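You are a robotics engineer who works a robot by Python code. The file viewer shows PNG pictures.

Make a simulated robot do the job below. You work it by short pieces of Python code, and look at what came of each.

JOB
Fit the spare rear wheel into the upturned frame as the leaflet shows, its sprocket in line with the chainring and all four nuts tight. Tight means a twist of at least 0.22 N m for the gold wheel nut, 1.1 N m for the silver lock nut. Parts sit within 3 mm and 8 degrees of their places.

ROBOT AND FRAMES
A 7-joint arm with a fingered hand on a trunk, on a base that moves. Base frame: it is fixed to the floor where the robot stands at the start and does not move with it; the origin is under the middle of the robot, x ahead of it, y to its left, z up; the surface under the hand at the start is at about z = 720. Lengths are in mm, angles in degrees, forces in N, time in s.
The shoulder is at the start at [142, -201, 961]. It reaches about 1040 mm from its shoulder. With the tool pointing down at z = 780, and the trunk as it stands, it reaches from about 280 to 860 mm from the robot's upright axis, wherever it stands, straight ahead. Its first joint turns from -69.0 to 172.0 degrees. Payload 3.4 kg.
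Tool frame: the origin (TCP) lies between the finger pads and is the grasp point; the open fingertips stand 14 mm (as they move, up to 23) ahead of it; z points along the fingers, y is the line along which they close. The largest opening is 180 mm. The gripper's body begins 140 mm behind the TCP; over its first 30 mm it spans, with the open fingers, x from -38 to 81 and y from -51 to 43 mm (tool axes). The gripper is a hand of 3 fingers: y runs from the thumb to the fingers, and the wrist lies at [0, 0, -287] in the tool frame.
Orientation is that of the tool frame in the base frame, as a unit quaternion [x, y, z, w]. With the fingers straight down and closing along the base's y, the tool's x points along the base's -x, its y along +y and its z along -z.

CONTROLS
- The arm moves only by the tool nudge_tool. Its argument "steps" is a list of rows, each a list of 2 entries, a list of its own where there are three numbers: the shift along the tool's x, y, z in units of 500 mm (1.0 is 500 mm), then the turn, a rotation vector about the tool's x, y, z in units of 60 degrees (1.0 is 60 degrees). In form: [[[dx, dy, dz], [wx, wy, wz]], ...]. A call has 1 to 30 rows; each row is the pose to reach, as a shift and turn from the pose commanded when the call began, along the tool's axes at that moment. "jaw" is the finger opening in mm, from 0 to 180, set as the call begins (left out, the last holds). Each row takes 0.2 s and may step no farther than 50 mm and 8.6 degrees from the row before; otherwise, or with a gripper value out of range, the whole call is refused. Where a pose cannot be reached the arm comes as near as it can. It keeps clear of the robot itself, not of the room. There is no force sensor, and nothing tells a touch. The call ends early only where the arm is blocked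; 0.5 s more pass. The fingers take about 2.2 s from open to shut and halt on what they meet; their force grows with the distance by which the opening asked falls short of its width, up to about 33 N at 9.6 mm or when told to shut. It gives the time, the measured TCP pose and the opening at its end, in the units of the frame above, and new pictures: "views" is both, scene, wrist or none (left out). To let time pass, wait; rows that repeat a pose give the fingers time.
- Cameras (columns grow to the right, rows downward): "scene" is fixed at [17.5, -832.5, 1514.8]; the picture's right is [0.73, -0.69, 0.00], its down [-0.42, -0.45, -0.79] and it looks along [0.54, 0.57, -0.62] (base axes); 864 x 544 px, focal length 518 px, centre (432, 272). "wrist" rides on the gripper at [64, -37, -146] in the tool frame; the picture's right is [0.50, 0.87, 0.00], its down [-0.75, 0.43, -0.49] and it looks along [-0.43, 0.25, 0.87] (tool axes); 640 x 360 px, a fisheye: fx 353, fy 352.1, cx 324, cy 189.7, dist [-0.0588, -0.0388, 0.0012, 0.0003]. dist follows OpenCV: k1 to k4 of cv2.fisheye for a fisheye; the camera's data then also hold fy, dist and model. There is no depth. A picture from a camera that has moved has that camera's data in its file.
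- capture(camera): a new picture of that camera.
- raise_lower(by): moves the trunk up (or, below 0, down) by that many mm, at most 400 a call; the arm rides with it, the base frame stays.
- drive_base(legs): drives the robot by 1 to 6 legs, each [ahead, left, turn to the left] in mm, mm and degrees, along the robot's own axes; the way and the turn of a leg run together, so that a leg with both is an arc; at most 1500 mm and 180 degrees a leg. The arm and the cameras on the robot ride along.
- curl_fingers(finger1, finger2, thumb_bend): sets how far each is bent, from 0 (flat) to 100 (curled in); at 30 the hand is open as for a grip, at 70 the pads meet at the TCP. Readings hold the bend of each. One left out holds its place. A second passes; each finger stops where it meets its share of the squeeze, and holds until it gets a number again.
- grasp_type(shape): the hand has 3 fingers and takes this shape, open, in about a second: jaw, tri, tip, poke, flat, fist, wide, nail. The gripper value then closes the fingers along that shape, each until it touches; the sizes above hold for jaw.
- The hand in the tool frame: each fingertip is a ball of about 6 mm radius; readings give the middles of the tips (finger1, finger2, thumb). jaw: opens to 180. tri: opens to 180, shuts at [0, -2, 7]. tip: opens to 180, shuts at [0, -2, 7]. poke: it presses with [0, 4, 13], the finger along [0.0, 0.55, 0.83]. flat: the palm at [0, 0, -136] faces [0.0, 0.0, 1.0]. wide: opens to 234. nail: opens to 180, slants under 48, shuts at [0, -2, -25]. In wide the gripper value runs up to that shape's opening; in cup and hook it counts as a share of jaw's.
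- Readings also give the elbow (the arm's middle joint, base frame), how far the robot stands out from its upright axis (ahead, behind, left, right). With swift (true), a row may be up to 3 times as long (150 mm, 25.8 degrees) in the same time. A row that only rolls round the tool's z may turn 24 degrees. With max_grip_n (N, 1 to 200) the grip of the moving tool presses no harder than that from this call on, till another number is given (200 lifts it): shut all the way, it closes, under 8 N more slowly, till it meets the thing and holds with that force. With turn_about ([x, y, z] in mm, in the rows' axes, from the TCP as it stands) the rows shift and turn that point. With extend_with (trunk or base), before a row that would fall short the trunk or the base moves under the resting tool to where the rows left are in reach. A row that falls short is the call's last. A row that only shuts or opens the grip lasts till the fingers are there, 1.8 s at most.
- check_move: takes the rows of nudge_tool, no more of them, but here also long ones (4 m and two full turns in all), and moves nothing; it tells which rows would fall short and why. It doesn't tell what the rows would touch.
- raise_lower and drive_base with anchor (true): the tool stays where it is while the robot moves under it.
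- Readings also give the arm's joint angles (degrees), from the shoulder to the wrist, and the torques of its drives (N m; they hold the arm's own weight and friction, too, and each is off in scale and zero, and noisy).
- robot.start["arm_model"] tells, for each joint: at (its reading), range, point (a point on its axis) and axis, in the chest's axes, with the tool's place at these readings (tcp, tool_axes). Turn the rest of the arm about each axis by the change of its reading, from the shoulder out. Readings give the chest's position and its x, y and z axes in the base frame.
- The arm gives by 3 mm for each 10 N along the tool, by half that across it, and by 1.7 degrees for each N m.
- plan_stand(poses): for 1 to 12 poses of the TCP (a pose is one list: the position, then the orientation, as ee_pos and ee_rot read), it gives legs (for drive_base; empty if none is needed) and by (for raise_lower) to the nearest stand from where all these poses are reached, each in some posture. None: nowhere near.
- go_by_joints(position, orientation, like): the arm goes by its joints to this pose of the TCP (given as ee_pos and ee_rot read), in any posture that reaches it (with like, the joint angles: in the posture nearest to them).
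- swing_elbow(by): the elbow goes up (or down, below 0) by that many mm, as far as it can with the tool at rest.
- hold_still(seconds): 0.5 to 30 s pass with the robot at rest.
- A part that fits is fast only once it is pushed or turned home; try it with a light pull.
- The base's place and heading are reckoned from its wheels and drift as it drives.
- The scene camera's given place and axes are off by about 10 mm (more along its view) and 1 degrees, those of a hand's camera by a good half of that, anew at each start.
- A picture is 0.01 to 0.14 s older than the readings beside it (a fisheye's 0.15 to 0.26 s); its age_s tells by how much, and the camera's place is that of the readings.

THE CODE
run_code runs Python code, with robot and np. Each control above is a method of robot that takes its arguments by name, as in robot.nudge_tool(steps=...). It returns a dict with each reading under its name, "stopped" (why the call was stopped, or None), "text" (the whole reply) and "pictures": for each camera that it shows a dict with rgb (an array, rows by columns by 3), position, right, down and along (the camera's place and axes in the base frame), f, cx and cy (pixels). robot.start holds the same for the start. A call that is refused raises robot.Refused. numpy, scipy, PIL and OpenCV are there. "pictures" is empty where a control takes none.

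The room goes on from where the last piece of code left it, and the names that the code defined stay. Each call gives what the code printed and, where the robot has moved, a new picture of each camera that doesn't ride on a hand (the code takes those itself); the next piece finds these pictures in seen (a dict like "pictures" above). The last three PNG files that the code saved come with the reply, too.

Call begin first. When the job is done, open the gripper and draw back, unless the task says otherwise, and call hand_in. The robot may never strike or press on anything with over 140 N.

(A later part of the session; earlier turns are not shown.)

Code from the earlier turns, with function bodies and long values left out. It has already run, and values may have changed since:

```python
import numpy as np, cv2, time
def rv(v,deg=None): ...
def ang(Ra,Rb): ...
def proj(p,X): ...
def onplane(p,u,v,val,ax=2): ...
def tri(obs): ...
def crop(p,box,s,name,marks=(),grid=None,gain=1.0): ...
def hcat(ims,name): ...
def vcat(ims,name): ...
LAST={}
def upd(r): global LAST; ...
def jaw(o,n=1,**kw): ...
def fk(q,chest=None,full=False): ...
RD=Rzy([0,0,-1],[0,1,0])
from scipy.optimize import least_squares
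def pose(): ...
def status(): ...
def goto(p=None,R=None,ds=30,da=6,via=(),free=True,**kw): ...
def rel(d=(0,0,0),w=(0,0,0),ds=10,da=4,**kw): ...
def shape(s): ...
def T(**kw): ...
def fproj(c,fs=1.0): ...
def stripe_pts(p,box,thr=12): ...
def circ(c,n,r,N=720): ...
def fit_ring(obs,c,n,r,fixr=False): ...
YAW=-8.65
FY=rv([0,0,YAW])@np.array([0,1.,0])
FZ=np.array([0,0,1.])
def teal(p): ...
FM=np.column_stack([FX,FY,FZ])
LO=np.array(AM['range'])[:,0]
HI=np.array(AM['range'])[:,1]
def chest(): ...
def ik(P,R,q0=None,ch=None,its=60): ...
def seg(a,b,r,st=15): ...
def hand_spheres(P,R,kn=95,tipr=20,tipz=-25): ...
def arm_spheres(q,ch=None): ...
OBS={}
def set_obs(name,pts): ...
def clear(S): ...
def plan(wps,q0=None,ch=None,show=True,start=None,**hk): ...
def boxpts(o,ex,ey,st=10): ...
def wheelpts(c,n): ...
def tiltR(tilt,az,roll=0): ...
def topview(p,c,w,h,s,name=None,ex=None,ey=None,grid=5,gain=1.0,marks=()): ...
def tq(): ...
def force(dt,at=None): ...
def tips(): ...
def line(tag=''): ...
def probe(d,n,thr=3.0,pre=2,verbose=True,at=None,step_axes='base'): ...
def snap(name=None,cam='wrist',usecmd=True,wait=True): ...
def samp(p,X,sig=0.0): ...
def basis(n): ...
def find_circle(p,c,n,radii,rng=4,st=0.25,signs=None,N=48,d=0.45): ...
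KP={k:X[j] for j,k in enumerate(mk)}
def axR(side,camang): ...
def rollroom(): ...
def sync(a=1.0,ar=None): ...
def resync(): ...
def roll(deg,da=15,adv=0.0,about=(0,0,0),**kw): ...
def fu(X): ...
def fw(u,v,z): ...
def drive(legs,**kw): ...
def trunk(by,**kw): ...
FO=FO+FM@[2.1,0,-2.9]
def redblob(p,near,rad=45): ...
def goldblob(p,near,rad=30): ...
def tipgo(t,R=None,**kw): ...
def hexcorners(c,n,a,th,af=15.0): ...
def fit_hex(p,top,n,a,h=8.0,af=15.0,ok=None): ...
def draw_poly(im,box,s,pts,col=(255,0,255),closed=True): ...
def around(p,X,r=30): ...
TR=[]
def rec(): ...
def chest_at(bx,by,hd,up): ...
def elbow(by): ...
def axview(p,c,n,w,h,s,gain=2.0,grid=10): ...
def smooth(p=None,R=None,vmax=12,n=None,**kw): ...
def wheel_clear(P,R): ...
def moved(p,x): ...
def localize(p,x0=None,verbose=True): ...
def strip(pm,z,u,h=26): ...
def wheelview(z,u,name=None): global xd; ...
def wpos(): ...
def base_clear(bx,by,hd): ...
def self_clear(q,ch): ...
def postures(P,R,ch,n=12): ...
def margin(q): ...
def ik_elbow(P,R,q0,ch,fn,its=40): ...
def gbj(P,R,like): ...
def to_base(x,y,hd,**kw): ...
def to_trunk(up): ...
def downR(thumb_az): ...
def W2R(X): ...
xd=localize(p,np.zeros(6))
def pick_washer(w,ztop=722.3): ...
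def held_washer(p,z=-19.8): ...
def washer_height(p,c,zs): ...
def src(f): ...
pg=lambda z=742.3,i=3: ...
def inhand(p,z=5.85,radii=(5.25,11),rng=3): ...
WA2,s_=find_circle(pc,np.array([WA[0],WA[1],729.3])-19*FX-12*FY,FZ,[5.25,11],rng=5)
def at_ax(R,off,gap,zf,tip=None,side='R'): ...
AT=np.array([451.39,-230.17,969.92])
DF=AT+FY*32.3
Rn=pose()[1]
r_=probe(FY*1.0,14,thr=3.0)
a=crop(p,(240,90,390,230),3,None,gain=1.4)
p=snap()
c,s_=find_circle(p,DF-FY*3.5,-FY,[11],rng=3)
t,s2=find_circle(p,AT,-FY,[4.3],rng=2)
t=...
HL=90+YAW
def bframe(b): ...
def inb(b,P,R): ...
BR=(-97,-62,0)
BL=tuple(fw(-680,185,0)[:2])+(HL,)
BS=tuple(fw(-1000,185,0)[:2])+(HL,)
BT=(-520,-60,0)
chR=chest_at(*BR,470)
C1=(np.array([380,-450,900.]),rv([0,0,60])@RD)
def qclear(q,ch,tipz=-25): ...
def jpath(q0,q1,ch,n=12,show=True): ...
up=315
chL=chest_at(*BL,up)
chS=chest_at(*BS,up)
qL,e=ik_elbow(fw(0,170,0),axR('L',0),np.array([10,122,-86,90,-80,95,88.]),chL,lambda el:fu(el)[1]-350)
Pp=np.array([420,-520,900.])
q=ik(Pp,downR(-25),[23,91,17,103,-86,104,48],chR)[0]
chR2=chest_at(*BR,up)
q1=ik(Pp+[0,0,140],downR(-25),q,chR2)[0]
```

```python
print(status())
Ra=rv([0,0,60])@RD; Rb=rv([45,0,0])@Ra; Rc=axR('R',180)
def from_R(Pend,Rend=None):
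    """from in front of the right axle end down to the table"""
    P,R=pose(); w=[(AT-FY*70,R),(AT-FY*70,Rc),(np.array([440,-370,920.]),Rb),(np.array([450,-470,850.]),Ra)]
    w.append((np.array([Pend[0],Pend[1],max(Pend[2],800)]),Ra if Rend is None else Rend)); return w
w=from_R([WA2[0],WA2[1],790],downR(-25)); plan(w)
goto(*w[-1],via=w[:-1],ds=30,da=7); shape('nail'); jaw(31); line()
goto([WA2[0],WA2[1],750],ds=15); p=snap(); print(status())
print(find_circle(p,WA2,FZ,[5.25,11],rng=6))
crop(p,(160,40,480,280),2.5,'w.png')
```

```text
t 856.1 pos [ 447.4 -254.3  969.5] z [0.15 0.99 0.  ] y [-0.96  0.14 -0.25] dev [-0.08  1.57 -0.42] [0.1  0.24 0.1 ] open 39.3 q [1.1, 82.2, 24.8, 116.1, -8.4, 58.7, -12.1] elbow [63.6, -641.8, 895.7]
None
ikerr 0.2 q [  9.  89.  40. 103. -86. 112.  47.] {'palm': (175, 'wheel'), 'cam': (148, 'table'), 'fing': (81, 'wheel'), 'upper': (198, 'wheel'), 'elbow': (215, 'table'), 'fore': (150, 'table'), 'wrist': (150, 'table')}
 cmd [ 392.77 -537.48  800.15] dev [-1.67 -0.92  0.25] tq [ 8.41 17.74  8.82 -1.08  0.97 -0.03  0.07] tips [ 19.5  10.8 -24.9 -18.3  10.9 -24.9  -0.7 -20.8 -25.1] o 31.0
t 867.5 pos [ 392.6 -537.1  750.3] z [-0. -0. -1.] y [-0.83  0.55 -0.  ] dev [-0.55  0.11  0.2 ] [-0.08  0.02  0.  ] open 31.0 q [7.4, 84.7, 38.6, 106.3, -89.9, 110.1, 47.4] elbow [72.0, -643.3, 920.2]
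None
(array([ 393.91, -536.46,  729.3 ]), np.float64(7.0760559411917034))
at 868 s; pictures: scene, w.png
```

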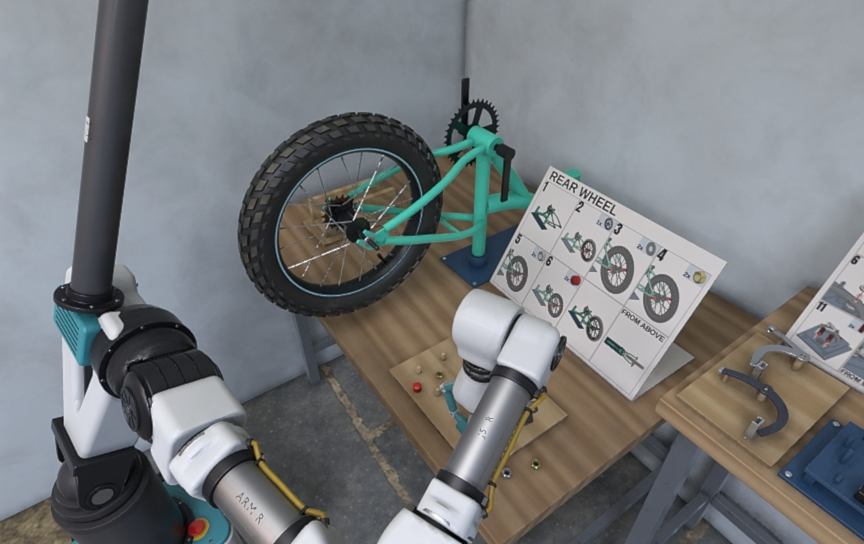

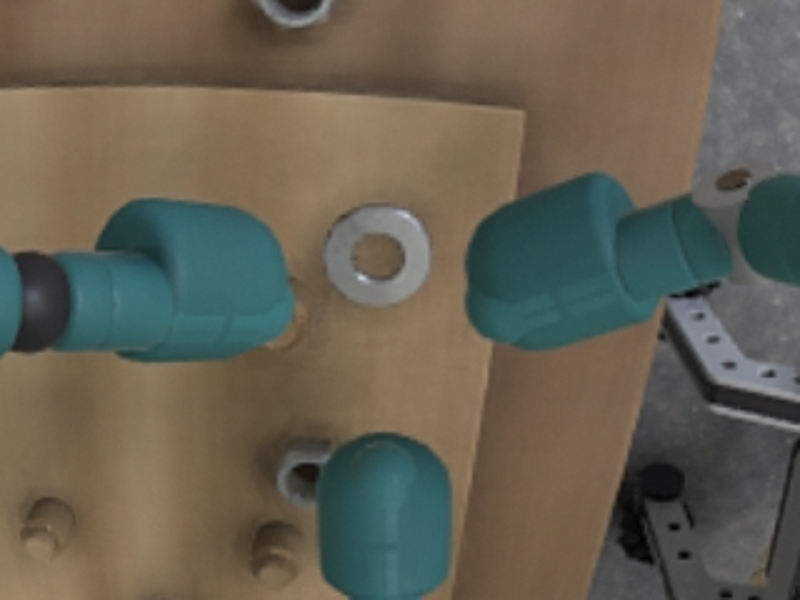

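```python
roll(-2)
ok=pick_washer(np.array([393.9,-536.5]),ztop=729.3); print(ok)
```

```text
washer [ 393.57 -535.93  729.3 ] 7.143346213728899
off [-0.47 -0.86  0.  ] 6.384545601375006
touch at [ 392.56 -537.15  709.6 ] F [ 0.49 -0.62  2.63] hist [-1.9, -0.7, -0.3, 0.2, -0.2, 2.6] dev [0.94 0.65 1.2 ]
in tool [  0.7   -0.08 -20.3 ] 6.613730846287976
 cmd [ 392.56 -537.15  709.6 ] dev [1.04 0.25 1.  ] tq [ 7.38 16.44  8.14 -0.07  0.85 -0.04  0.07] tips [ 12.3   7.1 -24.6 -11.6   5.5 -25.3  -0.4 -13.7 -26.5] o 16.5
 cmd [ 392.56 -537.15  725.6 ] dev [ 1.14  0.35 -0.5 ] tq [ 8.28 17.33  8.77  0.02  1.07 -0.05  0.08] tips [ 12.3   7.1 -24.6 -11.6   5.5 -25.3  -0.4 -13.7 -26.5] o 15.9
True
at 881 s; pictures: scene, w.png
```

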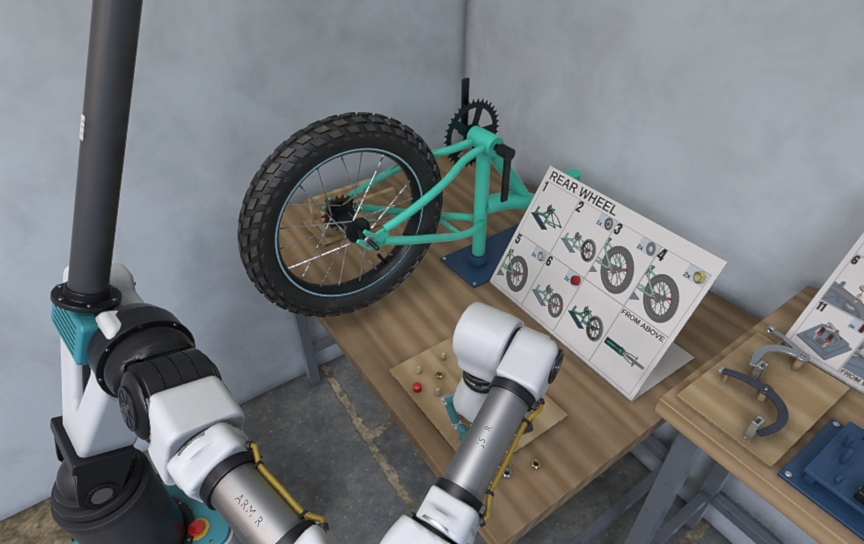

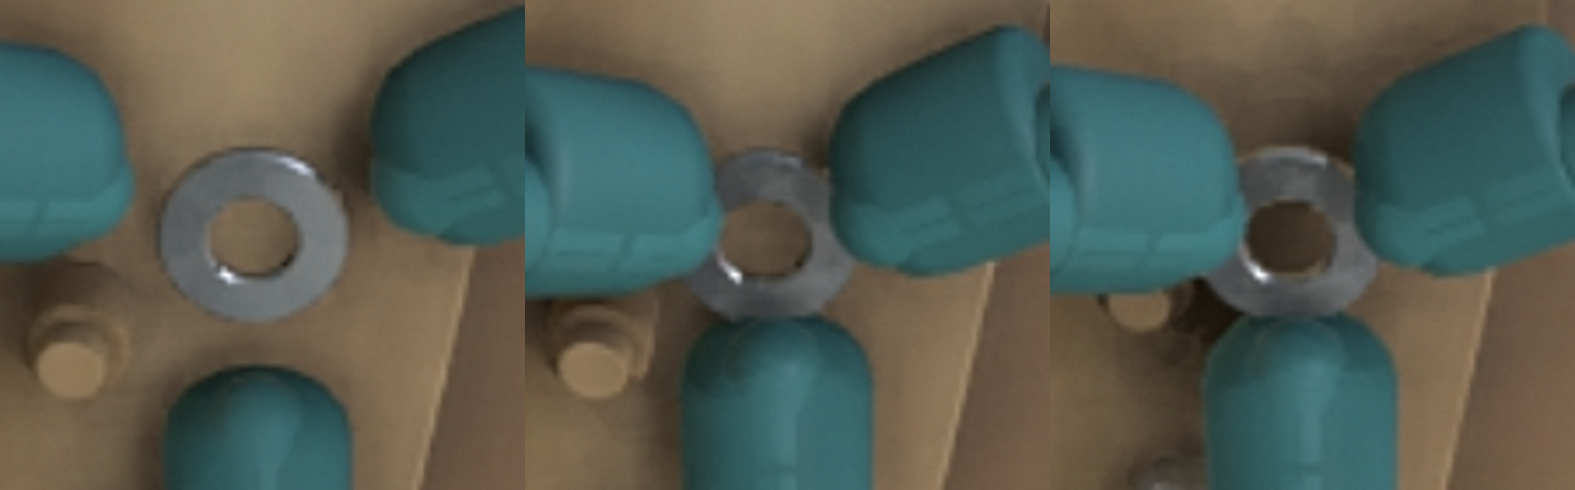

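```python
UPL=315
chL=chest_at(*BL,UPL)
for vv,el in ((140,340),(150,345),(160,350)):
    q_,e=ik_elbow(fw(0,vv,0),axR('L',0),np.array([10,122,-86,90,-80,95,88.]),chL,lambda x:fu(x)[1]-el); print(vv,q_,round(e,1),qclear(q_,chL))
qL,e=ik_elbow(fw(0,145,0),axR('L',0),np.array([10,122,-86,90,-80,95,88.]),chL,lambda x:fu(x)[1]-350); print(qL)
def bpath(q,bs,up,n=8,tipz=-25):
    for a,b in zip(bs[:-1],bs[1:]):
        worst={}
        for t in np.linspace(0,1,n):
            bb=np.array(a)+(np.array(b)-np.array(a))*t
            for k,v in qclear(q,chest_at(*bb,up),tipz).items():
                if v[0]<worst.get(k,(1e9,))[0]: worst[k]=v
            worst['base']=(min(worst.get('base',(1e9,))[0],round(base_clear(*bb))),'wall')
        print(np.round(b),worst)
def bpos(u,v,hd): return tuple(fw(u,v,0)[:2])+(hd,)
BT=bpos(-1060,-90,35); BT2=bpos(-1060,-90,HL); BS=bpos(-1060,185,HL)
print(BT)
Pp=np.array([420,-520,880.]); q=ik(Pp,downR(-25),LAST['joint angles'],chest())[0]
chR2=chest_at(*BR,UPL); q1=ik(Pp+[0,0,150],downR(-25),q,chR2)[0]; print(q1)
bpath(q1,[BR,(-350,-40,0),BT],UPL)
print(jpath(q1,qL,chest_at(*BT,UPL),show=False))
bpath(qL,[BT,BT2,BS,BL],UPL)
```

```text
140 [-13.94 123.05 -57.27  88.79 -77.77 103.11  90.43] 0.3 {'palm': (68, 'wall'), 'cam': (180, 'wheel'), 'fing': (71, 'wheel'), 'upper': (148, 'wall'), 'elbow': (105, 'wall'), 'fore': (69, 'wall'), 'wrist': (66, 'wall')}
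150 [-15.27 123.16 -55.5   88.07 -77.17 103.87  90.17] 0.0 {'palm': (58, 'wall'), 'cam': (189, 'wheel'), 'fing': (78, 'wheel'), 'upper': (143, 'wall'), 'elbow': (100, 'wall'), 'fore': (59, 'wall'), 'wrist': (56, 'wall')}
160 [-16.58 123.22 -53.68  87.3  -76.64 104.69  89.94] 0.0 {'palm': (48, 'wall'), 'cam': (198, 'wheel'), 'fing': (87, 'wheel'), 'upper': (138, 'wall'), 'elbow': (95, 'wall'), 'fore': (49, 'wall'), 'wrist': (46, 'wall')}
[-16.48 123.87 -56.24  88.49 -76.21 102.15  89.97]
(np.float64(-590.902759939002), np.float64(-54.67010456570618), 35)
[-15.99 116.92  29.31  83.95 -65.78  94.01  40.87]
[-350  -40    0] {'palm': (322, 'wheel'), 'cam': (402, 'wheel'), 'fing': (225, 'wheel'), 'upper': (291, 'wheel'), 'elbow': (492, 'wheel'), 'fore': (349, 'wheel'), 'wrist': (306, 'wheel'), 'base': (298, 'wall')}
[-591.  -55.   35.] {'palm': (176, 'wheel'), 'cam': (183, 'wheel'), 'fing': (90, 'wheel'), 'upper': (496, 'wheel'), 'elbow': (470, 'wheel'), 'fore': (241, 'wheel'), 'wrist': (229, 'wheel'), 'base': (284, 'wall')}
{'palm': (145, 'wheel'), 'cam': (182, 'wheel'), 'fing': (90, 'wheel'), 'upper': (491, 'wheel'), 'elbow': (465, 'wheel'), 'fore': (144, 'wheel'), 'wrist': (140, 'wheel')}
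[-591.  -55.   81.] {'palm': (78, 'wheel'), 'cam': (147, 'wheel'), 'fing': (91, 'wheel'), 'upper': (322, 'wheel'), 'elbow': (309, 'wheel'), 'fore': (77, 'wheel'), 'wrist': (38, 'wheel'), 'base': (289, 'wall')}
[-550.  217.   81.] {'palm': (63, 'wall'), 'cam': (151, 'wheel'), 'fing': (78, 'wheel'), 'upper': (138, 'wall'), 'elbow': (95, 'wall'), 'fore': (64, 'wall'), 'wrist': (61, 'wall'), 'base': (106, 'wall')}
[-174.  160.   81.] {'palm': (63, 'wall'), 'cam': (184, 'wheel'), 'fing': (63, 'wheel'), 'upper': (138, 'wall'), 'elbow': (95, 'wall'), 'fore': (64, 'wall'), 'wrist': (61, 'wall'), 'base': (106, 'wall')}
at 881 s; pictures: none, as the robot has not moved
```

```python
BT=bpos(-1060,-170,35); BT2=bpos(-1060,-170,HL)
bpath(qL,[BT,BT2,BS],UPL)
P,R=pose(); goto([P[0],P[1],770],ds=10); goto(Pp,downR(-25),ds=20); line()
to_trunk(UPL); line(); print(status())
to_base(-350,-90,0); line(); p=snap(); print(held_washer(p)); crop(p,(0,0,640,360),1.5,'w.png')
```

```text
[-603. -134.   81.] {'palm': (93, 'wheel'), 'cam': (156, 'wheel'), 'fing': (135, 'wheel'), 'upper': (331, 'wheel'), 'elbow': (320, 'wheel'), 'fore': (91, 'wheel'), 'wrist': (50, 'wheel'), 'base': (369, 'wall')}
[-550.  217.   81.] {'palm': (63, 'wall'), 'cam': (149, 'wheel'), 'fing': (77, 'wheel'), 'upper': (138, 'wall'), 'elbow': (95, 'wall'), 'fore': (64, 'wall'), 'wrist': (61, 'wall'), 'base': (106, 'wall')}
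 cmd [ 420.07 -519.95  880.12] dev [0.23 0.15 0.38] tq [10.25 16.48  9.44 -2.58  1.06  0.    0.12] tips [ 11.8   7.5 -24.1 -12.1   7.  -25.7  -0.4 -13.7 -26.5] o 16.3
trunk [-227.0, 315.0] [-49.2, -64.6, 1119.4] None
 cmd [ 421.02 -519.72 1047.65] dev [-0.22 -0.18  0.55] tq [13.36 15.45  8.59 -5.47  1.11  0.01  0.06] tips [ 11.8   7.5 -24.1 -11.5   6.  -25.   -0.4 -13.7 -26.5] o 16.3
t 887.1 pos [ 420.8 -519.9 1048.2] z [ 0.01  0.   -1.  ] y [-0.83  0.55 -0.  ] dev [-0.22 -0.18  0.55] [0.04 0.05 0.01] open 16.3 q [-6.8, 125.6, 13.1, 83.5, -55.6, 88.2, 35.9] elbow [62.8, -566.4, 1329.8]
None
base [-350.9, -89.6, 0.2] None
 cmd [ 165.46 -552.54 1048.71] dev [-0.56  0.24  0.79] tq [12.74 15.55  8.18 -5.68  1.1  -0.01  0.06] tips [ 11.9   6.1 -25.6 -11.6   6.5 -24.4  -0.2 -15.2 -25.8] o 16.7
(array([ -1.4 ,  -2.07, -19.8 ]), np.float64(5.176279408938727))
at 890 s; pictures: scene, w.png
```

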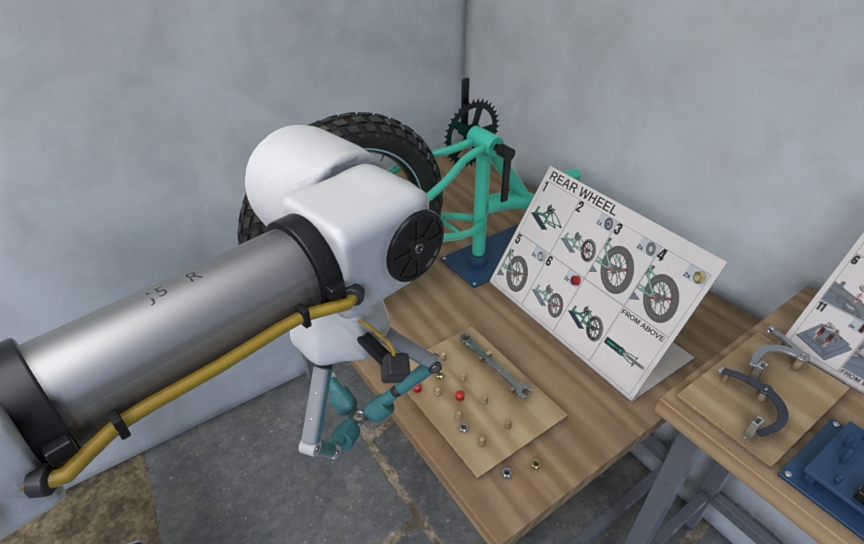

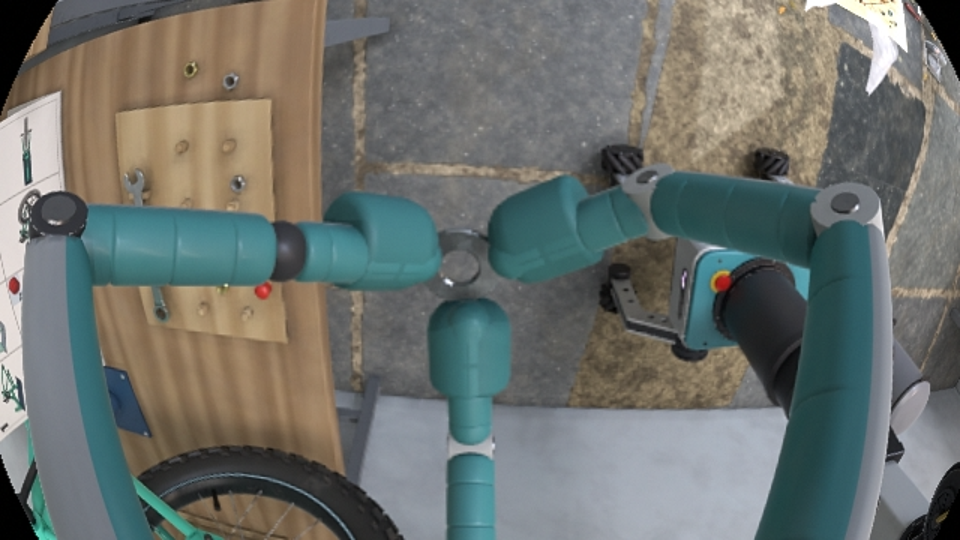

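```python
for uv in [(628,330),(615,345),(636,300),(600,20),(635,200)]: print(uv, onplane(p,*uv,0), onplane(p,*uv,300))
crop(p,(540,240,640,360),6,'w.png',gain=1.5)
```

```text
(628, 330) [-3937.06  2617.46     0.  ] [-2907.34  1803.64   300.  ]
(615, 345) [-3763.18  2865.37     0.  ] [-2777.2  1989.2   300. ]
(636, 300) [-3249.74  1735.52     0.  ] [-2392.88  1143.5    300.  ]
(600, 20) [-1159.05  -770.25     0.  ] [-827.98 -732.1   300.  ]
(635, 200) [-1872.19   278.31     0.  ] [-1361.77    52.76   300.  ]
at 890 s; pictures: w.png
```

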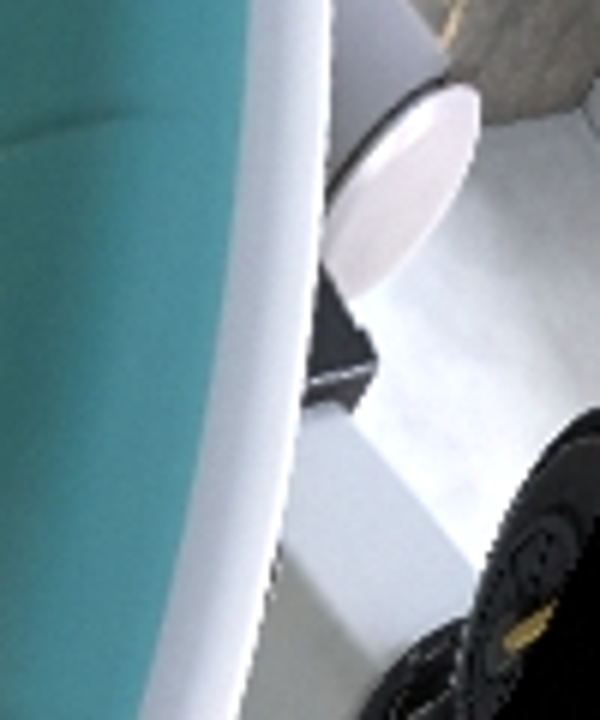

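```python
BT=bpos(-1085,-170,35); BT2=bpos(-1085,-170,HL); BS=bpos(-1060,185,HL)
to_base(*BT); line()
qn=np.array(LAST['joint angles']); print(jpath(qn,qL,chest(),show=False))
PL,RL=fk(qL,chest())[:2]
gbj(PL,RL,qL); line(); p=snap(); print(held_washer(p)); crop(p,(0,0,640,360),1.5,'w.png'); print(LAST['stands out'],LAST['trunk travel left (down, up)'])
```

```text
base [-602.8, -209.2, 34.2] None
 cmd [  84.58 -306.24 1048.96] dev [ 0.42 -0.76 -0.26] tq [12.91 14.6   8.12 -5.77  0.99 -0.12  0.  ] tips [ 11.9   6.1 -25.6 -12.6   4.9 -25.1  -0.3 -13.9 -25.2] o 16.1
{'palm': (270, 'wheel'), 'cam': (310, 'wheel'), 'fing': (214, 'wheel'), 'upper': (615, 'wheel'), 'elbow': (574, 'wheel'), 'fore': (283, 'wheel'), 'wrist': (263, 'wheel')}
t 897.6 pos [-258.9 -798.   963.4] z [-0.83 -0.56 -0.  ] y [-0.48  0.72 -0.49] dev [-0.22  0.56 -0.02] [ 0.03  0.09 -0.17] open 15.5 q [-16.0, 124.9, -57.4, 89.8, -75.5, 101.2, 90.3] elbow [-168.1, -560.6, 1287.9]
 cmd [-258.68 -798.56  963.42] dev [-0.22  0.56 -0.02] tq [ 7.28 19.37 -0.4  -4.85 -0.1   0.53 -0.03] tips [ 12.3   6.2 -24.1 -12.6   4.9 -25.1  -0.3 -13.9 -25.2] o 15.5
(array([ -0.81,  -2.09, -19.8 ]), np.float64(7.59469416556561))
[293.0, 287.0, 270.0, 788.0] [-226.0, 317.0]
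at 898 s; pictures: scene, w.png
```

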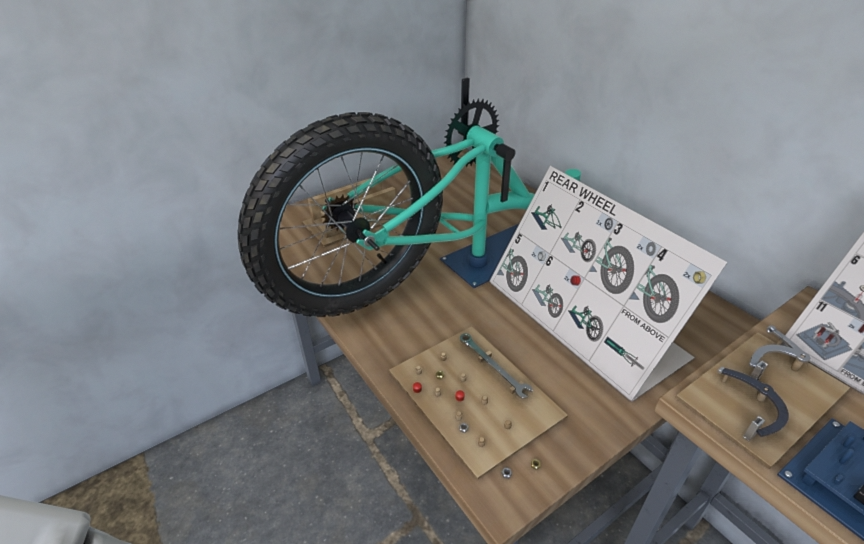

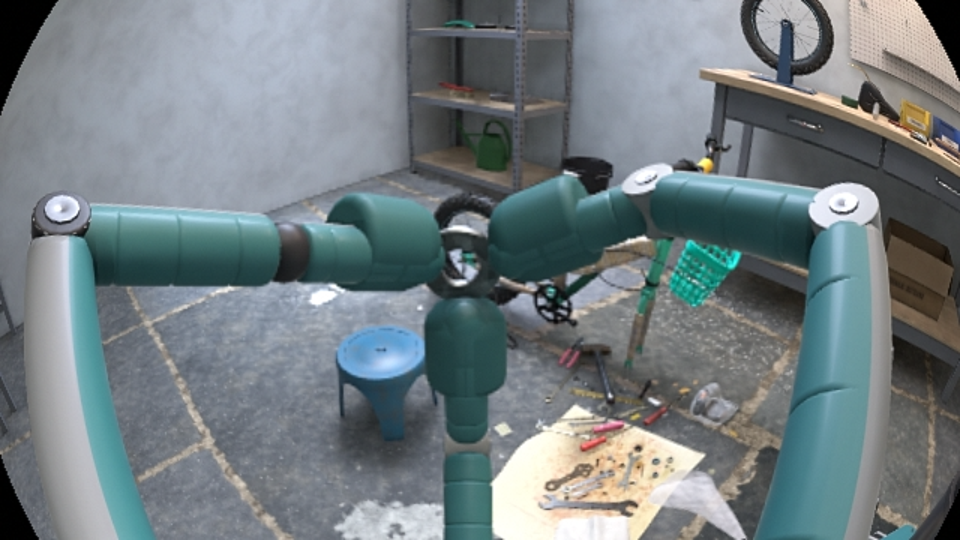

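```python
for uv in [(745,535),(700,456),(735,405),(560,535),(395,435)]: print(uv, np.round(onplane(p,uv[0]/1.5,uv[1]/1.5,0)))
def goB(x,y,hd,turn_first=True,**kw):
    b=LAST['robot x, y, heading']; legs=[]; dh=float(hd-b[2])
    h=hd if turn_first else b[2]; d=rv([0,0,-h])@np.array([x-b[0],y-b[1],0])
    mv=[[float(d[0]),float(d[1]),0.]] if np.hypot(*d[:2])>1 else []; tn=[[0.,0.,dh]] if abs(dh)>0.15 else []
    legs=tn+mv if turn_first else mv+tn
    if legs: return drive(legs,**kw)
b=LAST['robot x, y, heading']; qn=np.array(LAST['joint angles'])
bpath(qn,[tuple(b),(BT[0],BT[1],b[2]),BT2,BS],UPL)
goB(*BT2,turn_first=False); line()
goB(*BS); line(); p=snap(); print(held_washer(p)); crop(p,(0,0,640,360),1.5,'w.png'); print(LAST['stands out'], fu(pose()[0]))
```

```text
(745, 535) [-977. -503.    0.]
(700, 456) [-1192.  -703.     0.]
(735, 405) [-1455.  -653.     0.]
(560, 535) [-785. -927.    0.]
(395, 435) [ -830. -1450.     0.]
[-628. -130.   34.] {'palm': (369, 'table'), 'cam': (527, 'table'), 'fing': (495, 'table'), 'upper': (581, 'wheel'), 'elbow': (540, 'wheel'), 'fore': (369, 'table'), 'wrist': (362, 'table'), 'base': (369, 'wall')}
[-628. -130.   81.] {'palm': (121, 'wheel'), 'cam': (185, 'wheel'), 'fing': (162, 'wheel'), 'upper': (358, 'wheel'), 'elbow': (347, 'wheel'), 'fore': (120, 'wheel'), 'wrist': (80, 'wheel'), 'base': (369, 'wall')}
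[-550.  217.   81.] {'palm': (68, 'wall'), 'cam': (174, 'wheel'), 'fing': (96, 'wheel'), 'upper': (138, 'wall'), 'elbow': (94, 'wall'), 'fore': (68, 'wall'), 'wrist': (65, 'wall'), 'base': (106, 'wall')}
base [-634.2, -129.4, 79.7] None
 cmd [  18.5  -292.61  969.6 ] dev [-8.8   1.51  4.3 ] tq [ 6.36 18.21 -0.54 -4.08 -0.08  0.6   0.23] tips [  4.1   2.5 -24.2  -5.3   3.  -24.1   0.4  -4.5 -25.1] o 0.0
base [-546.1, 222.0, 81.6] None
 cmd [119.92  81.28 965.44] dev [ 0.18 -1.38  0.56] tq [ 6.81 19.15 -0.58 -5.16  0.06  0.55  0.1 ] tips [  4.1   2.5 -24.2  -5.3   3.  -24.1   0.4  -4.5 -25.1] o 0.0
(array([ -0.43,  -2.72, -19.8 ]), np.float64(2.7323291982919))
[290.0, 286.0, 269.0, 787.0] [-377.7   151.31   -4.16]
at 908 s; pictures: scene, w.png
```

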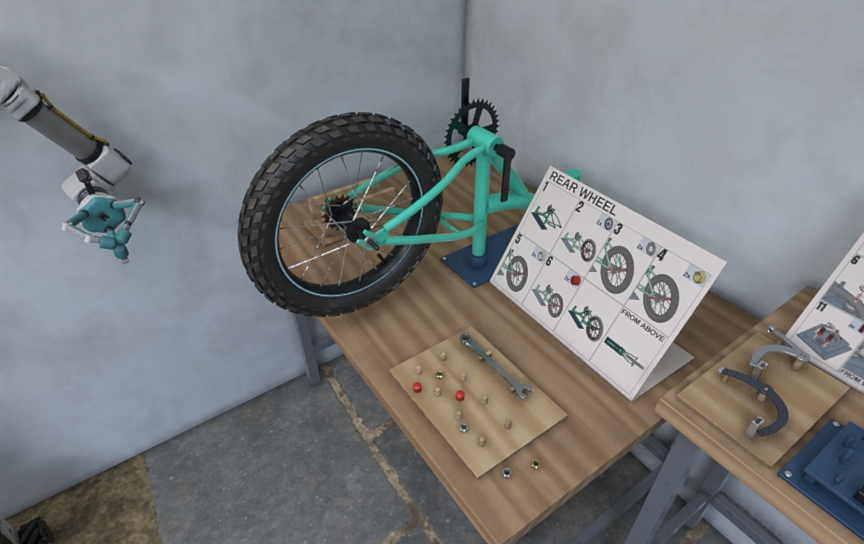

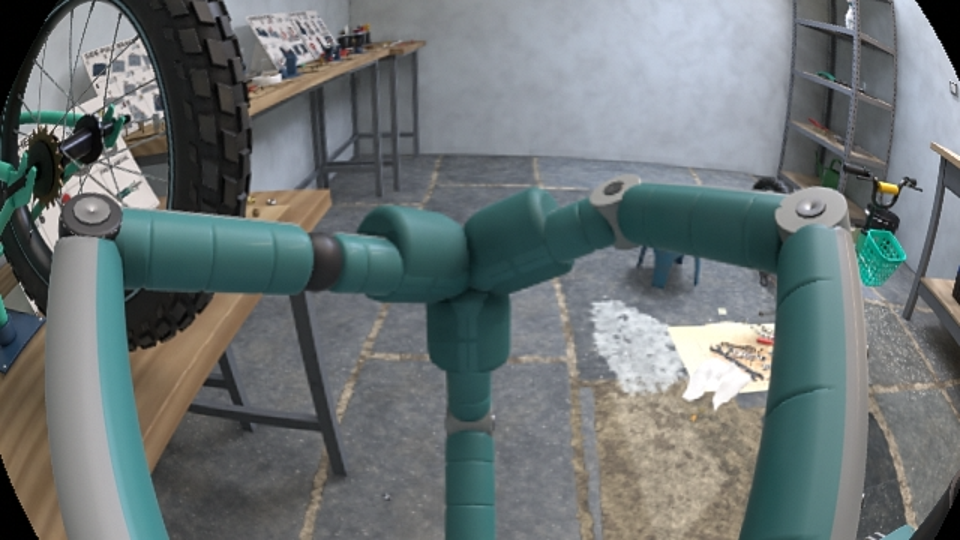

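```python
print(onplane(p,388/1.5,496/1.5,0))
a=crop(p,(238,310,280,350),10,None,gain=1.8)
sc=snap(cam='scene')
hcat([a,crop(sc,(60,330,500,544),2.4,None,gain=1.5)],'w.png')
```

```text
[ 239.07 -567.88    0.  ]
at 908 s; pictures: w.png
```

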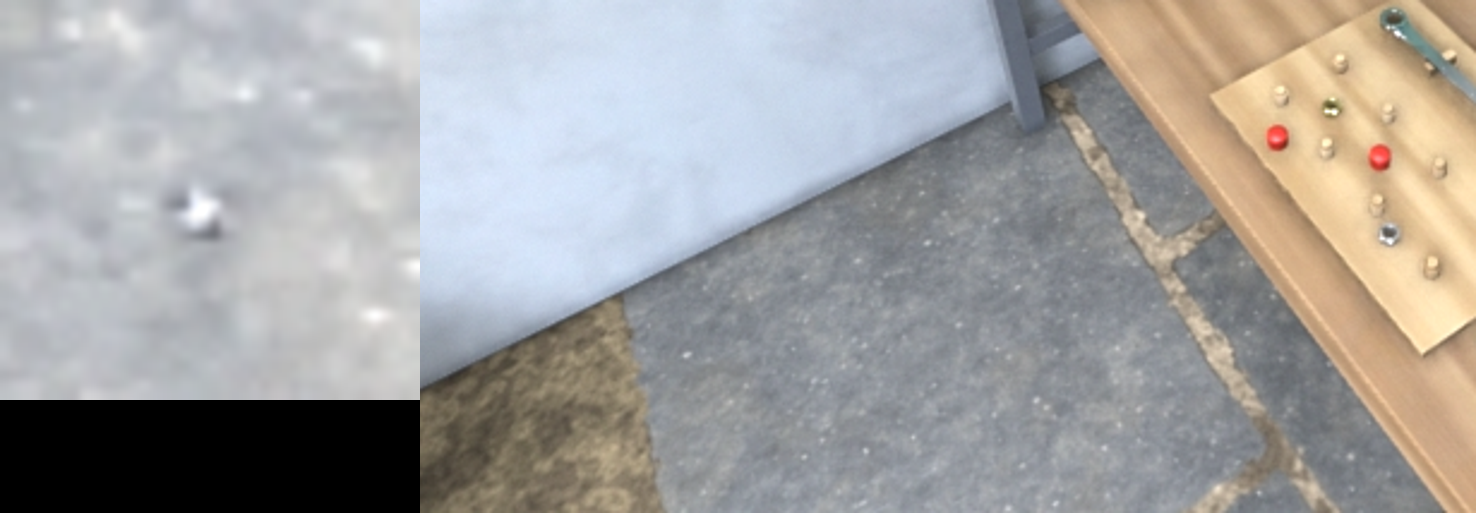

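```python
WF=np.array([239.,-568,0])
jaw(36)
goB(*bpos(-800,180,LAST['robot x, y, heading'][2])); upd(robot.hold_still(seconds=1)); resync(); print(status())
p=snap(); crop(p,(0,0,640,360),1.5,'w.png',marks=[proj(p,W2R(fw(0,104.7,0))),proj(p,W2R(KP['Llo'])),proj(p,W2R(KP['Lup']))])
try: xL=localize(p,xd)
except Exception as e: print(e)
```

```text
base [-296.9, 175.4, 81.6] None
t 914.4 pos [375.8  40.8 963.4] z [-0.14 -0.99 -0.  ] y [-0.86  0.13 -0.49] dev [-0.06  0.06 -0.82] [0.02 0.05 0.04] open 35.4 q [-15.8, 125.3, -57.6, 90.1, -75.4, 101.3, 90.2] elbow [256.1, 263.5, 1292.5]
None
drift [ 3.43 -4.82 -0.31  0.05  0.05 -2.09] n 7 1 2.7268815612266715
at 914 s; pictures: scene, w.png
```

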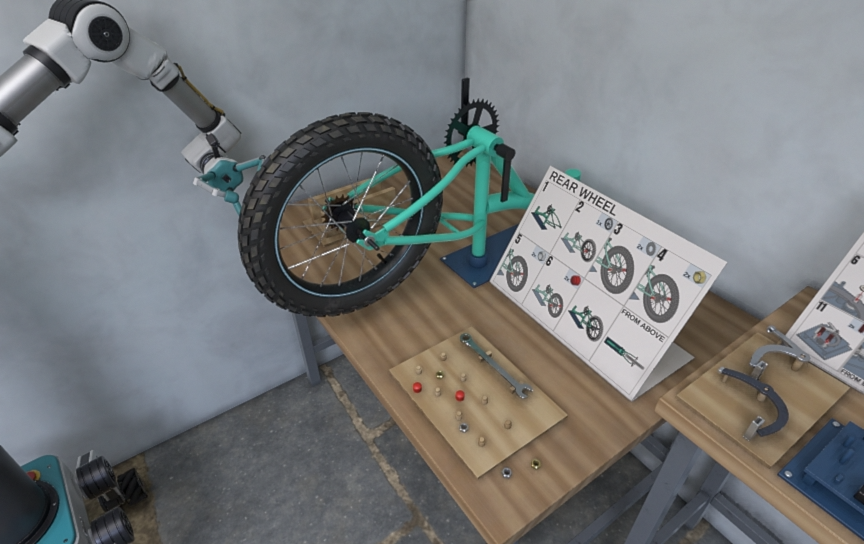

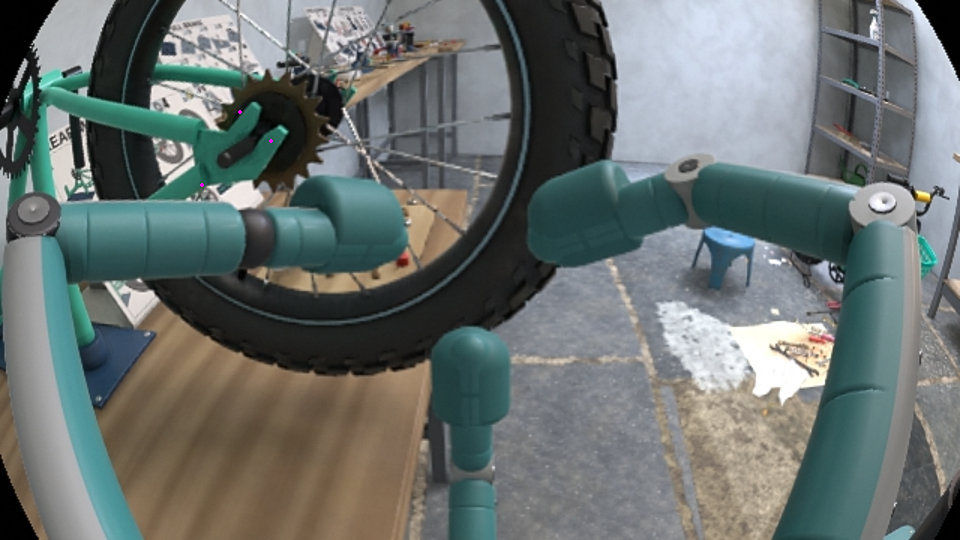

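```python
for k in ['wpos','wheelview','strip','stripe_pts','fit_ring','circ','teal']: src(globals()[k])
mk=[proj(p,W2R(X)) for X in (fw(0,104.7,0),KP['Llo'],KP['Lup'],KP['scr1'],KP['scr2'],KP['capB'])]; print(np.round(mk,1))
a=crop(p,(120,50,220,140),7,None,marks=mk,grid=10,gain=1.5); b=crop(p,(30,200,120,290),7,None,marks=mk,grid=10,gain=1.5); 
hcat([a,b],'w.png')
```

```text
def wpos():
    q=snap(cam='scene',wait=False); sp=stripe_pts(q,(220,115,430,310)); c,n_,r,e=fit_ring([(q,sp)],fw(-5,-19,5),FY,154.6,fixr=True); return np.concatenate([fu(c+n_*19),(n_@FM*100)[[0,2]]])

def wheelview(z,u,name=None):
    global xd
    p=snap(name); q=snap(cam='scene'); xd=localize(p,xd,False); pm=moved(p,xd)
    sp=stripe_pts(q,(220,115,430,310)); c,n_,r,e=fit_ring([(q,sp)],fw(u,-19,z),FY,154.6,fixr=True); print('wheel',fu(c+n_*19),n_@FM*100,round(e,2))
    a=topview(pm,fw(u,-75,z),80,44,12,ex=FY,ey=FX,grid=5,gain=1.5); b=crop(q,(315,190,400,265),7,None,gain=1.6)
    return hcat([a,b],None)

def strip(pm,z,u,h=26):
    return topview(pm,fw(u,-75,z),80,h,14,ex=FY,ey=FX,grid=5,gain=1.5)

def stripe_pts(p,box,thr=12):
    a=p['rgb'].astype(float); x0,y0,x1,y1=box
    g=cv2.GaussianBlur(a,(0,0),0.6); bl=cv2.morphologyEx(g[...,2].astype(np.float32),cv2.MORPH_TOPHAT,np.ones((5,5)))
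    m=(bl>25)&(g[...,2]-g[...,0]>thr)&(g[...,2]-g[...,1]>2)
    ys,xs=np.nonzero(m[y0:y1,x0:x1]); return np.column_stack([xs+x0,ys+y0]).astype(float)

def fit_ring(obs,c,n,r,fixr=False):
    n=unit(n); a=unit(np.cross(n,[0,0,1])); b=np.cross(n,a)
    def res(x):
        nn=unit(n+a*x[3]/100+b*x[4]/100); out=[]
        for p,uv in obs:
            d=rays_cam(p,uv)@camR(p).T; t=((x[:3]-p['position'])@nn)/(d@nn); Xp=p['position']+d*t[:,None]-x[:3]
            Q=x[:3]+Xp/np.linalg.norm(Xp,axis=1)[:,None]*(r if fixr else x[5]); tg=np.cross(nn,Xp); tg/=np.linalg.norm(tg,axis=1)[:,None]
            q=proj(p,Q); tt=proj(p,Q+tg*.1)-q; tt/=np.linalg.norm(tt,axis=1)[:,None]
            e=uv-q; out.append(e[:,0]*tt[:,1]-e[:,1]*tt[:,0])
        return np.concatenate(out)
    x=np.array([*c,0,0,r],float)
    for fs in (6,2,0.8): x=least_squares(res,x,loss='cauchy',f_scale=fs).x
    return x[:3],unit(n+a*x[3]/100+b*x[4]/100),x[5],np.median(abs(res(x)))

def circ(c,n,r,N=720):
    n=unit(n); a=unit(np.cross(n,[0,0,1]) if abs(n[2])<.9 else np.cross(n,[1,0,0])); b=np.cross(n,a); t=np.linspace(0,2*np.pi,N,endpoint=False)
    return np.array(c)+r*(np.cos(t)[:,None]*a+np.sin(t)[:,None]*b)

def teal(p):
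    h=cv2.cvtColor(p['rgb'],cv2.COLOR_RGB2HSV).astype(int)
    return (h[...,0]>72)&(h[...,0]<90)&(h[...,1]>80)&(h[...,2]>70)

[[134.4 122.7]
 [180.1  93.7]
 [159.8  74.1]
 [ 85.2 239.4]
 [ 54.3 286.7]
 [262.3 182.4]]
at 914 s; pictures: w.png
```

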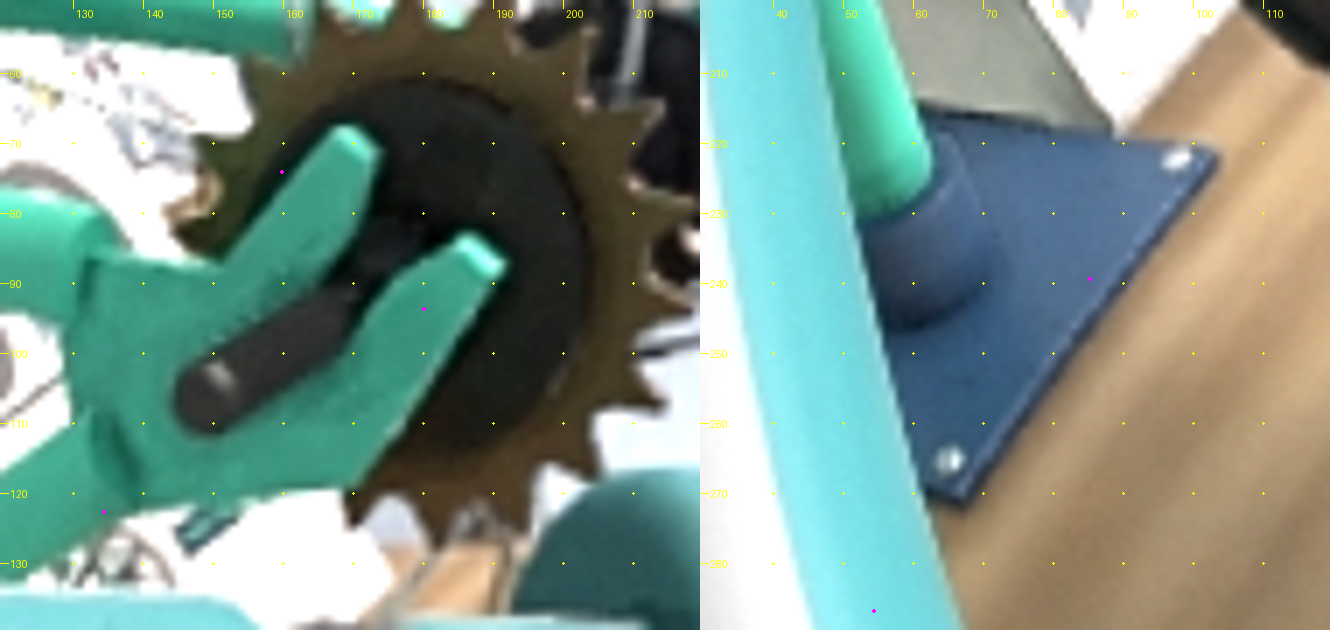

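```python
def solve_drift(p,X,uv,x0=None,prior=(60,60,1.5,.15,.15,3)):
    X=np.array(X,float); uv=np.array(uv,float); x0=np.zeros(6) if x0 is None else np.array(x0,float)
    x=least_squares(lambda x:np.concatenate([((proj(moved(p,x),X)-uv)/0.8).ravel(),x/np.array(prior)]),x0,loss='soft_l1').x
    print('drift',np.round(x,2),'in bike axes',np.round(x[:3]@FM,1),'res',np.round(np.linalg.norm(proj(moved(p,x),X)-uv,axis=1),1)); return x
Xs=[fw(0.3,104.7,0.5),KP['Llo'],KP['Lup'],KP['scr1'],KP['scr2'],KP['capB']]
xdR=xd.copy()
xd=solve_drift(p,Xs,[(149,106.7),(188,86.5),(170.5,69.5),(97.3,222),(65,265),(268.7,173.3)])
def R2W(X): return FO+rv(xd[3:])@(np.array(X,float)-FO)+xd[:3]
b=LAST['robot x, y, heading']; print('true base',fu(R2W([b[0],b[1],0])),b[2]+xd[5],'true tcp',fu(R2W(pose()[0])))
```

```text
drift [ 1.47 42.19  2.9   0.02  0.03  2.78] in bike axes [-4.9 41.9  2.9] res [2.1 1.  1.1 0.6 0.3 0.6]
true base [-812.18  184.51 -966.25] 84.48309574521936 true tcp [-130.62  185.73   -2.38]
at 914 s; pictures: none, as the robot has not moved
```

```python
def goT(u,v,hd,**kw):
    X=W2R(fw(u,v,0)); return goB(X[0],X[1],hd-xd[5],**kw)
def true_base():
    b=LAST['robot x, y, heading']; X=fu(R2W([b[0],b[1],0])); return np.round([X[0],X[1],b[2]+xd[5]],1)
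goT(-690,180,HL); upd(robot.hold_still(seconds=1)); resync(); print(status()); print(true_base(), fu(R2W(pose()[0])))
p=snap()
mk=[proj(p,W2R(X)) for X in Xs]; print(np.round(mk,1))
crop(p,(0,0,640,360),2,'w.png',marks=mk,gain=1.3)
```

```text
base [-183.8, 154.5, 78.8] None
t 919.1 pos [485.  -22.  961.4] z [-0.2  -0.98 -0.  ] y [-0.86  0.17 -0.48] dev [ 0.04  0.18 -0.45] [ 0.02  0.05 -0.09] open 35.4 q [-15.4, 126.0, -57.8, 91.2, -75.1, 101.3, 90.7] elbow [372.7, 210.3, 1296.0]
None
[-695.   180.7   81.5] [-11.2  145.68  -4.82]
[[293.3 118.6]
 [331.3  91.5]
 [307.9  67.1]
 [128.5 246.7]
 [ 97.4 302.6]
 [319.  184.5]]
at 919 s; pictures: scene, w.png
```

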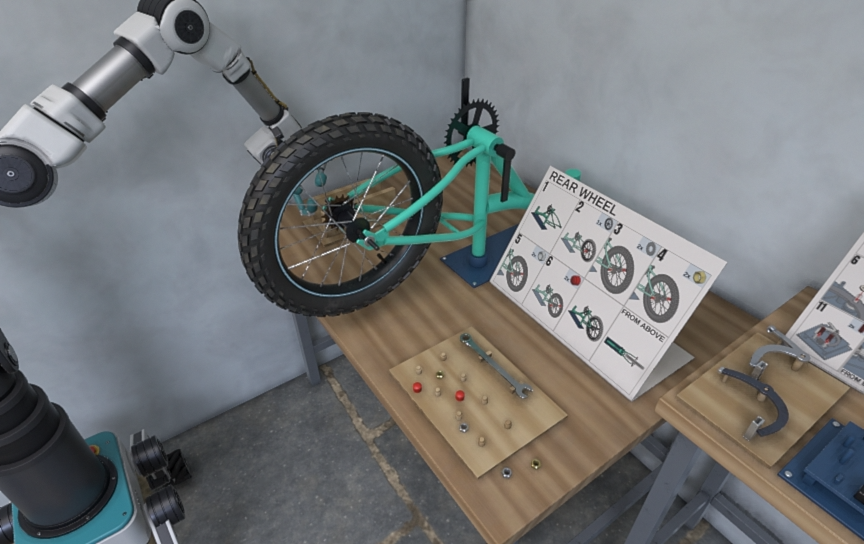

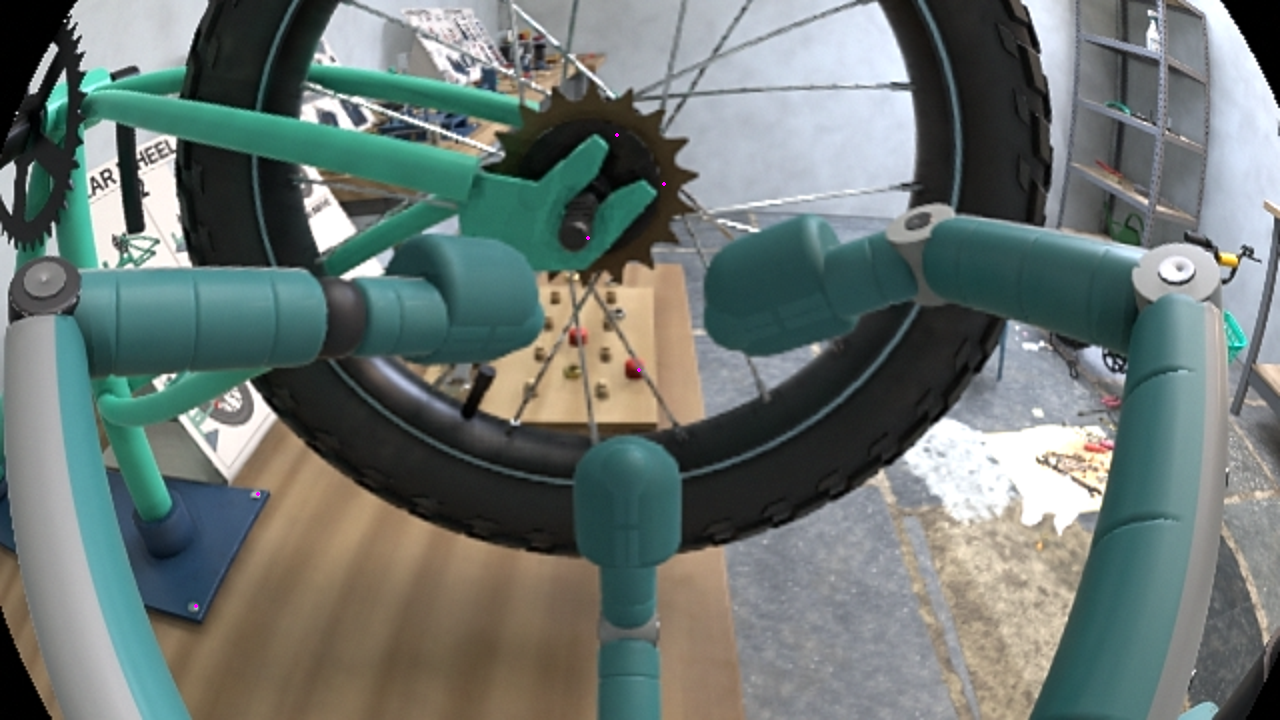

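```python
xd=solve_drift(p,[Xs[0],Xs[3],Xs[4],Xs[5]],[(286.7,117.2),(127.2,247.2),(96.6,303.2),(316.7,183.7)])
pL0=p
def Rrep(R): return rv(xd[3:]).T@R      # true orientation -> reported
def chest_true(): c=chest(); return (R2W(c[0]),rv(xd[3:])@c[1])
def planT(wps,**kw):
    """plan with waypoints in the reported frame, against the true obstacles"""
    Rd=rv(xd[3:]); P,R=pose()
    return plan([(R2W(a),Rd@b) for a,b in wps],ch=chest_true(),start=(R2W(P),Rd@R),**kw)
ATL=W2R(fw(0.3,104.7,0.5)); NL=Rrep(np.eye(3))@FY
w=[(ATL+NL*10,Rrep(axR('L',0)))]
planT(w,tipz=-25)
for ca in (-90,-180,45,70): planT(w+[(ATL+NL*10,Rrep(axR('L',ca/2))),(ATL+NL*10,Rrep(axR('L',ca)))],tipz=-25)
```

```text
drift [-2.22 43.    2.04 -0.01 -0.24  2.57] in bike axes [-8.7 42.2  2. ] res [0.2 0.4 0.7 0.2]
ikerr 0.0 q [-14. 125. -62.  90. -77.  98.  89.] {'palm': (78, 'wall'), 'cam': (157, 'wheel'), 'fing': (52, 'wheel'), 'upper': (141, 'wall'), 'elbow': (97, 'wall'), 'fore': (79, 'wall'), 'wrist': (76, 'wall')}
ikerr 0.1 q [ -8. 124. -63.  89. -81. 102.  -0.] {'palm': (78, 'wall'), 'cam': (136, 'stand'), 'fing': (52, 'wheel'), 'upper': (141, 'wall'), 'elbow': (97, 'wall'), 'fore': (79, 'wall'), 'wrist': (76, 'wall')}
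ikerr 0.1 q [ -4. 122. -64.  89. -83. 105. -90.] {'palm': (78, 'wall'), 'cam': (73, 'stand'), 'fing': (52, 'wheel'), 'upper': (141, 'wall'), 'elbow': (97, 'wall'), 'fore': (79, 'wall'), 'wrist': (76, 'wall')}
ikerr 0.1 q [-18. 127. -62.  90. -74.  96. 133.] {'palm': (78, 'wall'), 'cam': (156, 'wheel'), 'fing': (52, 'wheel'), 'upper': (129, 'wall'), 'elbow': (86, 'wall'), 'fore': (79, 'wall'), 'wrist': (76, 'wall')}
ikerr 0.1 q [-21. 128. -62.  90. -72.  94. 158.] {'palm': (78, 'wall'), 'cam': (156, 'wheel'), 'fing': (52, 'wheel'), 'upper': (119, 'wall'), 'elbow': (76, 'wall'), 'fore': (79, 'wall'), 'wrist': (76, 'wall')}
at 919 s; pictures: none, as the robot has not moved
```

```python
def ax_views(T0,N,rolls,R0,back=10):
    goto(T0+N*back,R0,ds=10,da=8); vs=[snap()]
    for d in rolls: roll(d,da=15); vs.append(snap())
    return vs
def tip_from(vs,T0,N,rng=5):
    obs=[]
    for v in vs:
        t,s2=find_circle(v,T0,N,[4.4],rng=rng,signs=[-1]); print(np.round((t-T0)@FM,2),round(s2,1)); obs.append((v,*proj(v,t)))
    t_=tri(obs); print(t_); return t_[0]
vs=ax_views(ATL,NL,(-90,-90,-60),Rrep(axR('L',30))); print(status())
T1=tip_from(vs,ATL,NL)
vcat([hcat([axview(v,T1-NL*12,-NL,60,24,9,gain=2.2,grid=5) for v in vs[i:i+2]],None) for i in (0,2)],'w.png')
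```

```text
DEV [-11.67   2.02   7.03] [-0.19 -0.59  0.33]
t 927.4 pos [482.  -53.4 976.1] z [-0.2  -0.98 -0.  ] y [ 0.98 -0.2   0.01] dev [-11.47   2.32   8.13] [ 0.18 -0.61 -0.03] open 35.4 q [-11.4, 125.3, -63.4, 90.3, -78.0, 99.3, -120.6] elbow [369.8, 191.0, 1298.9]
None
[ 1.2  -0.05  4.42] 2.9
[-5.    0.22 -3.91] 3.5
[-3.89  0.17  0.46] 3.8
[-3.17  0.14  3.92] 3.3
(array([489.7 , -60.94, 969.28]), [10.7, 8.4, 4.5, 4.1])
at 927 s; pictures: scene, w.png
```

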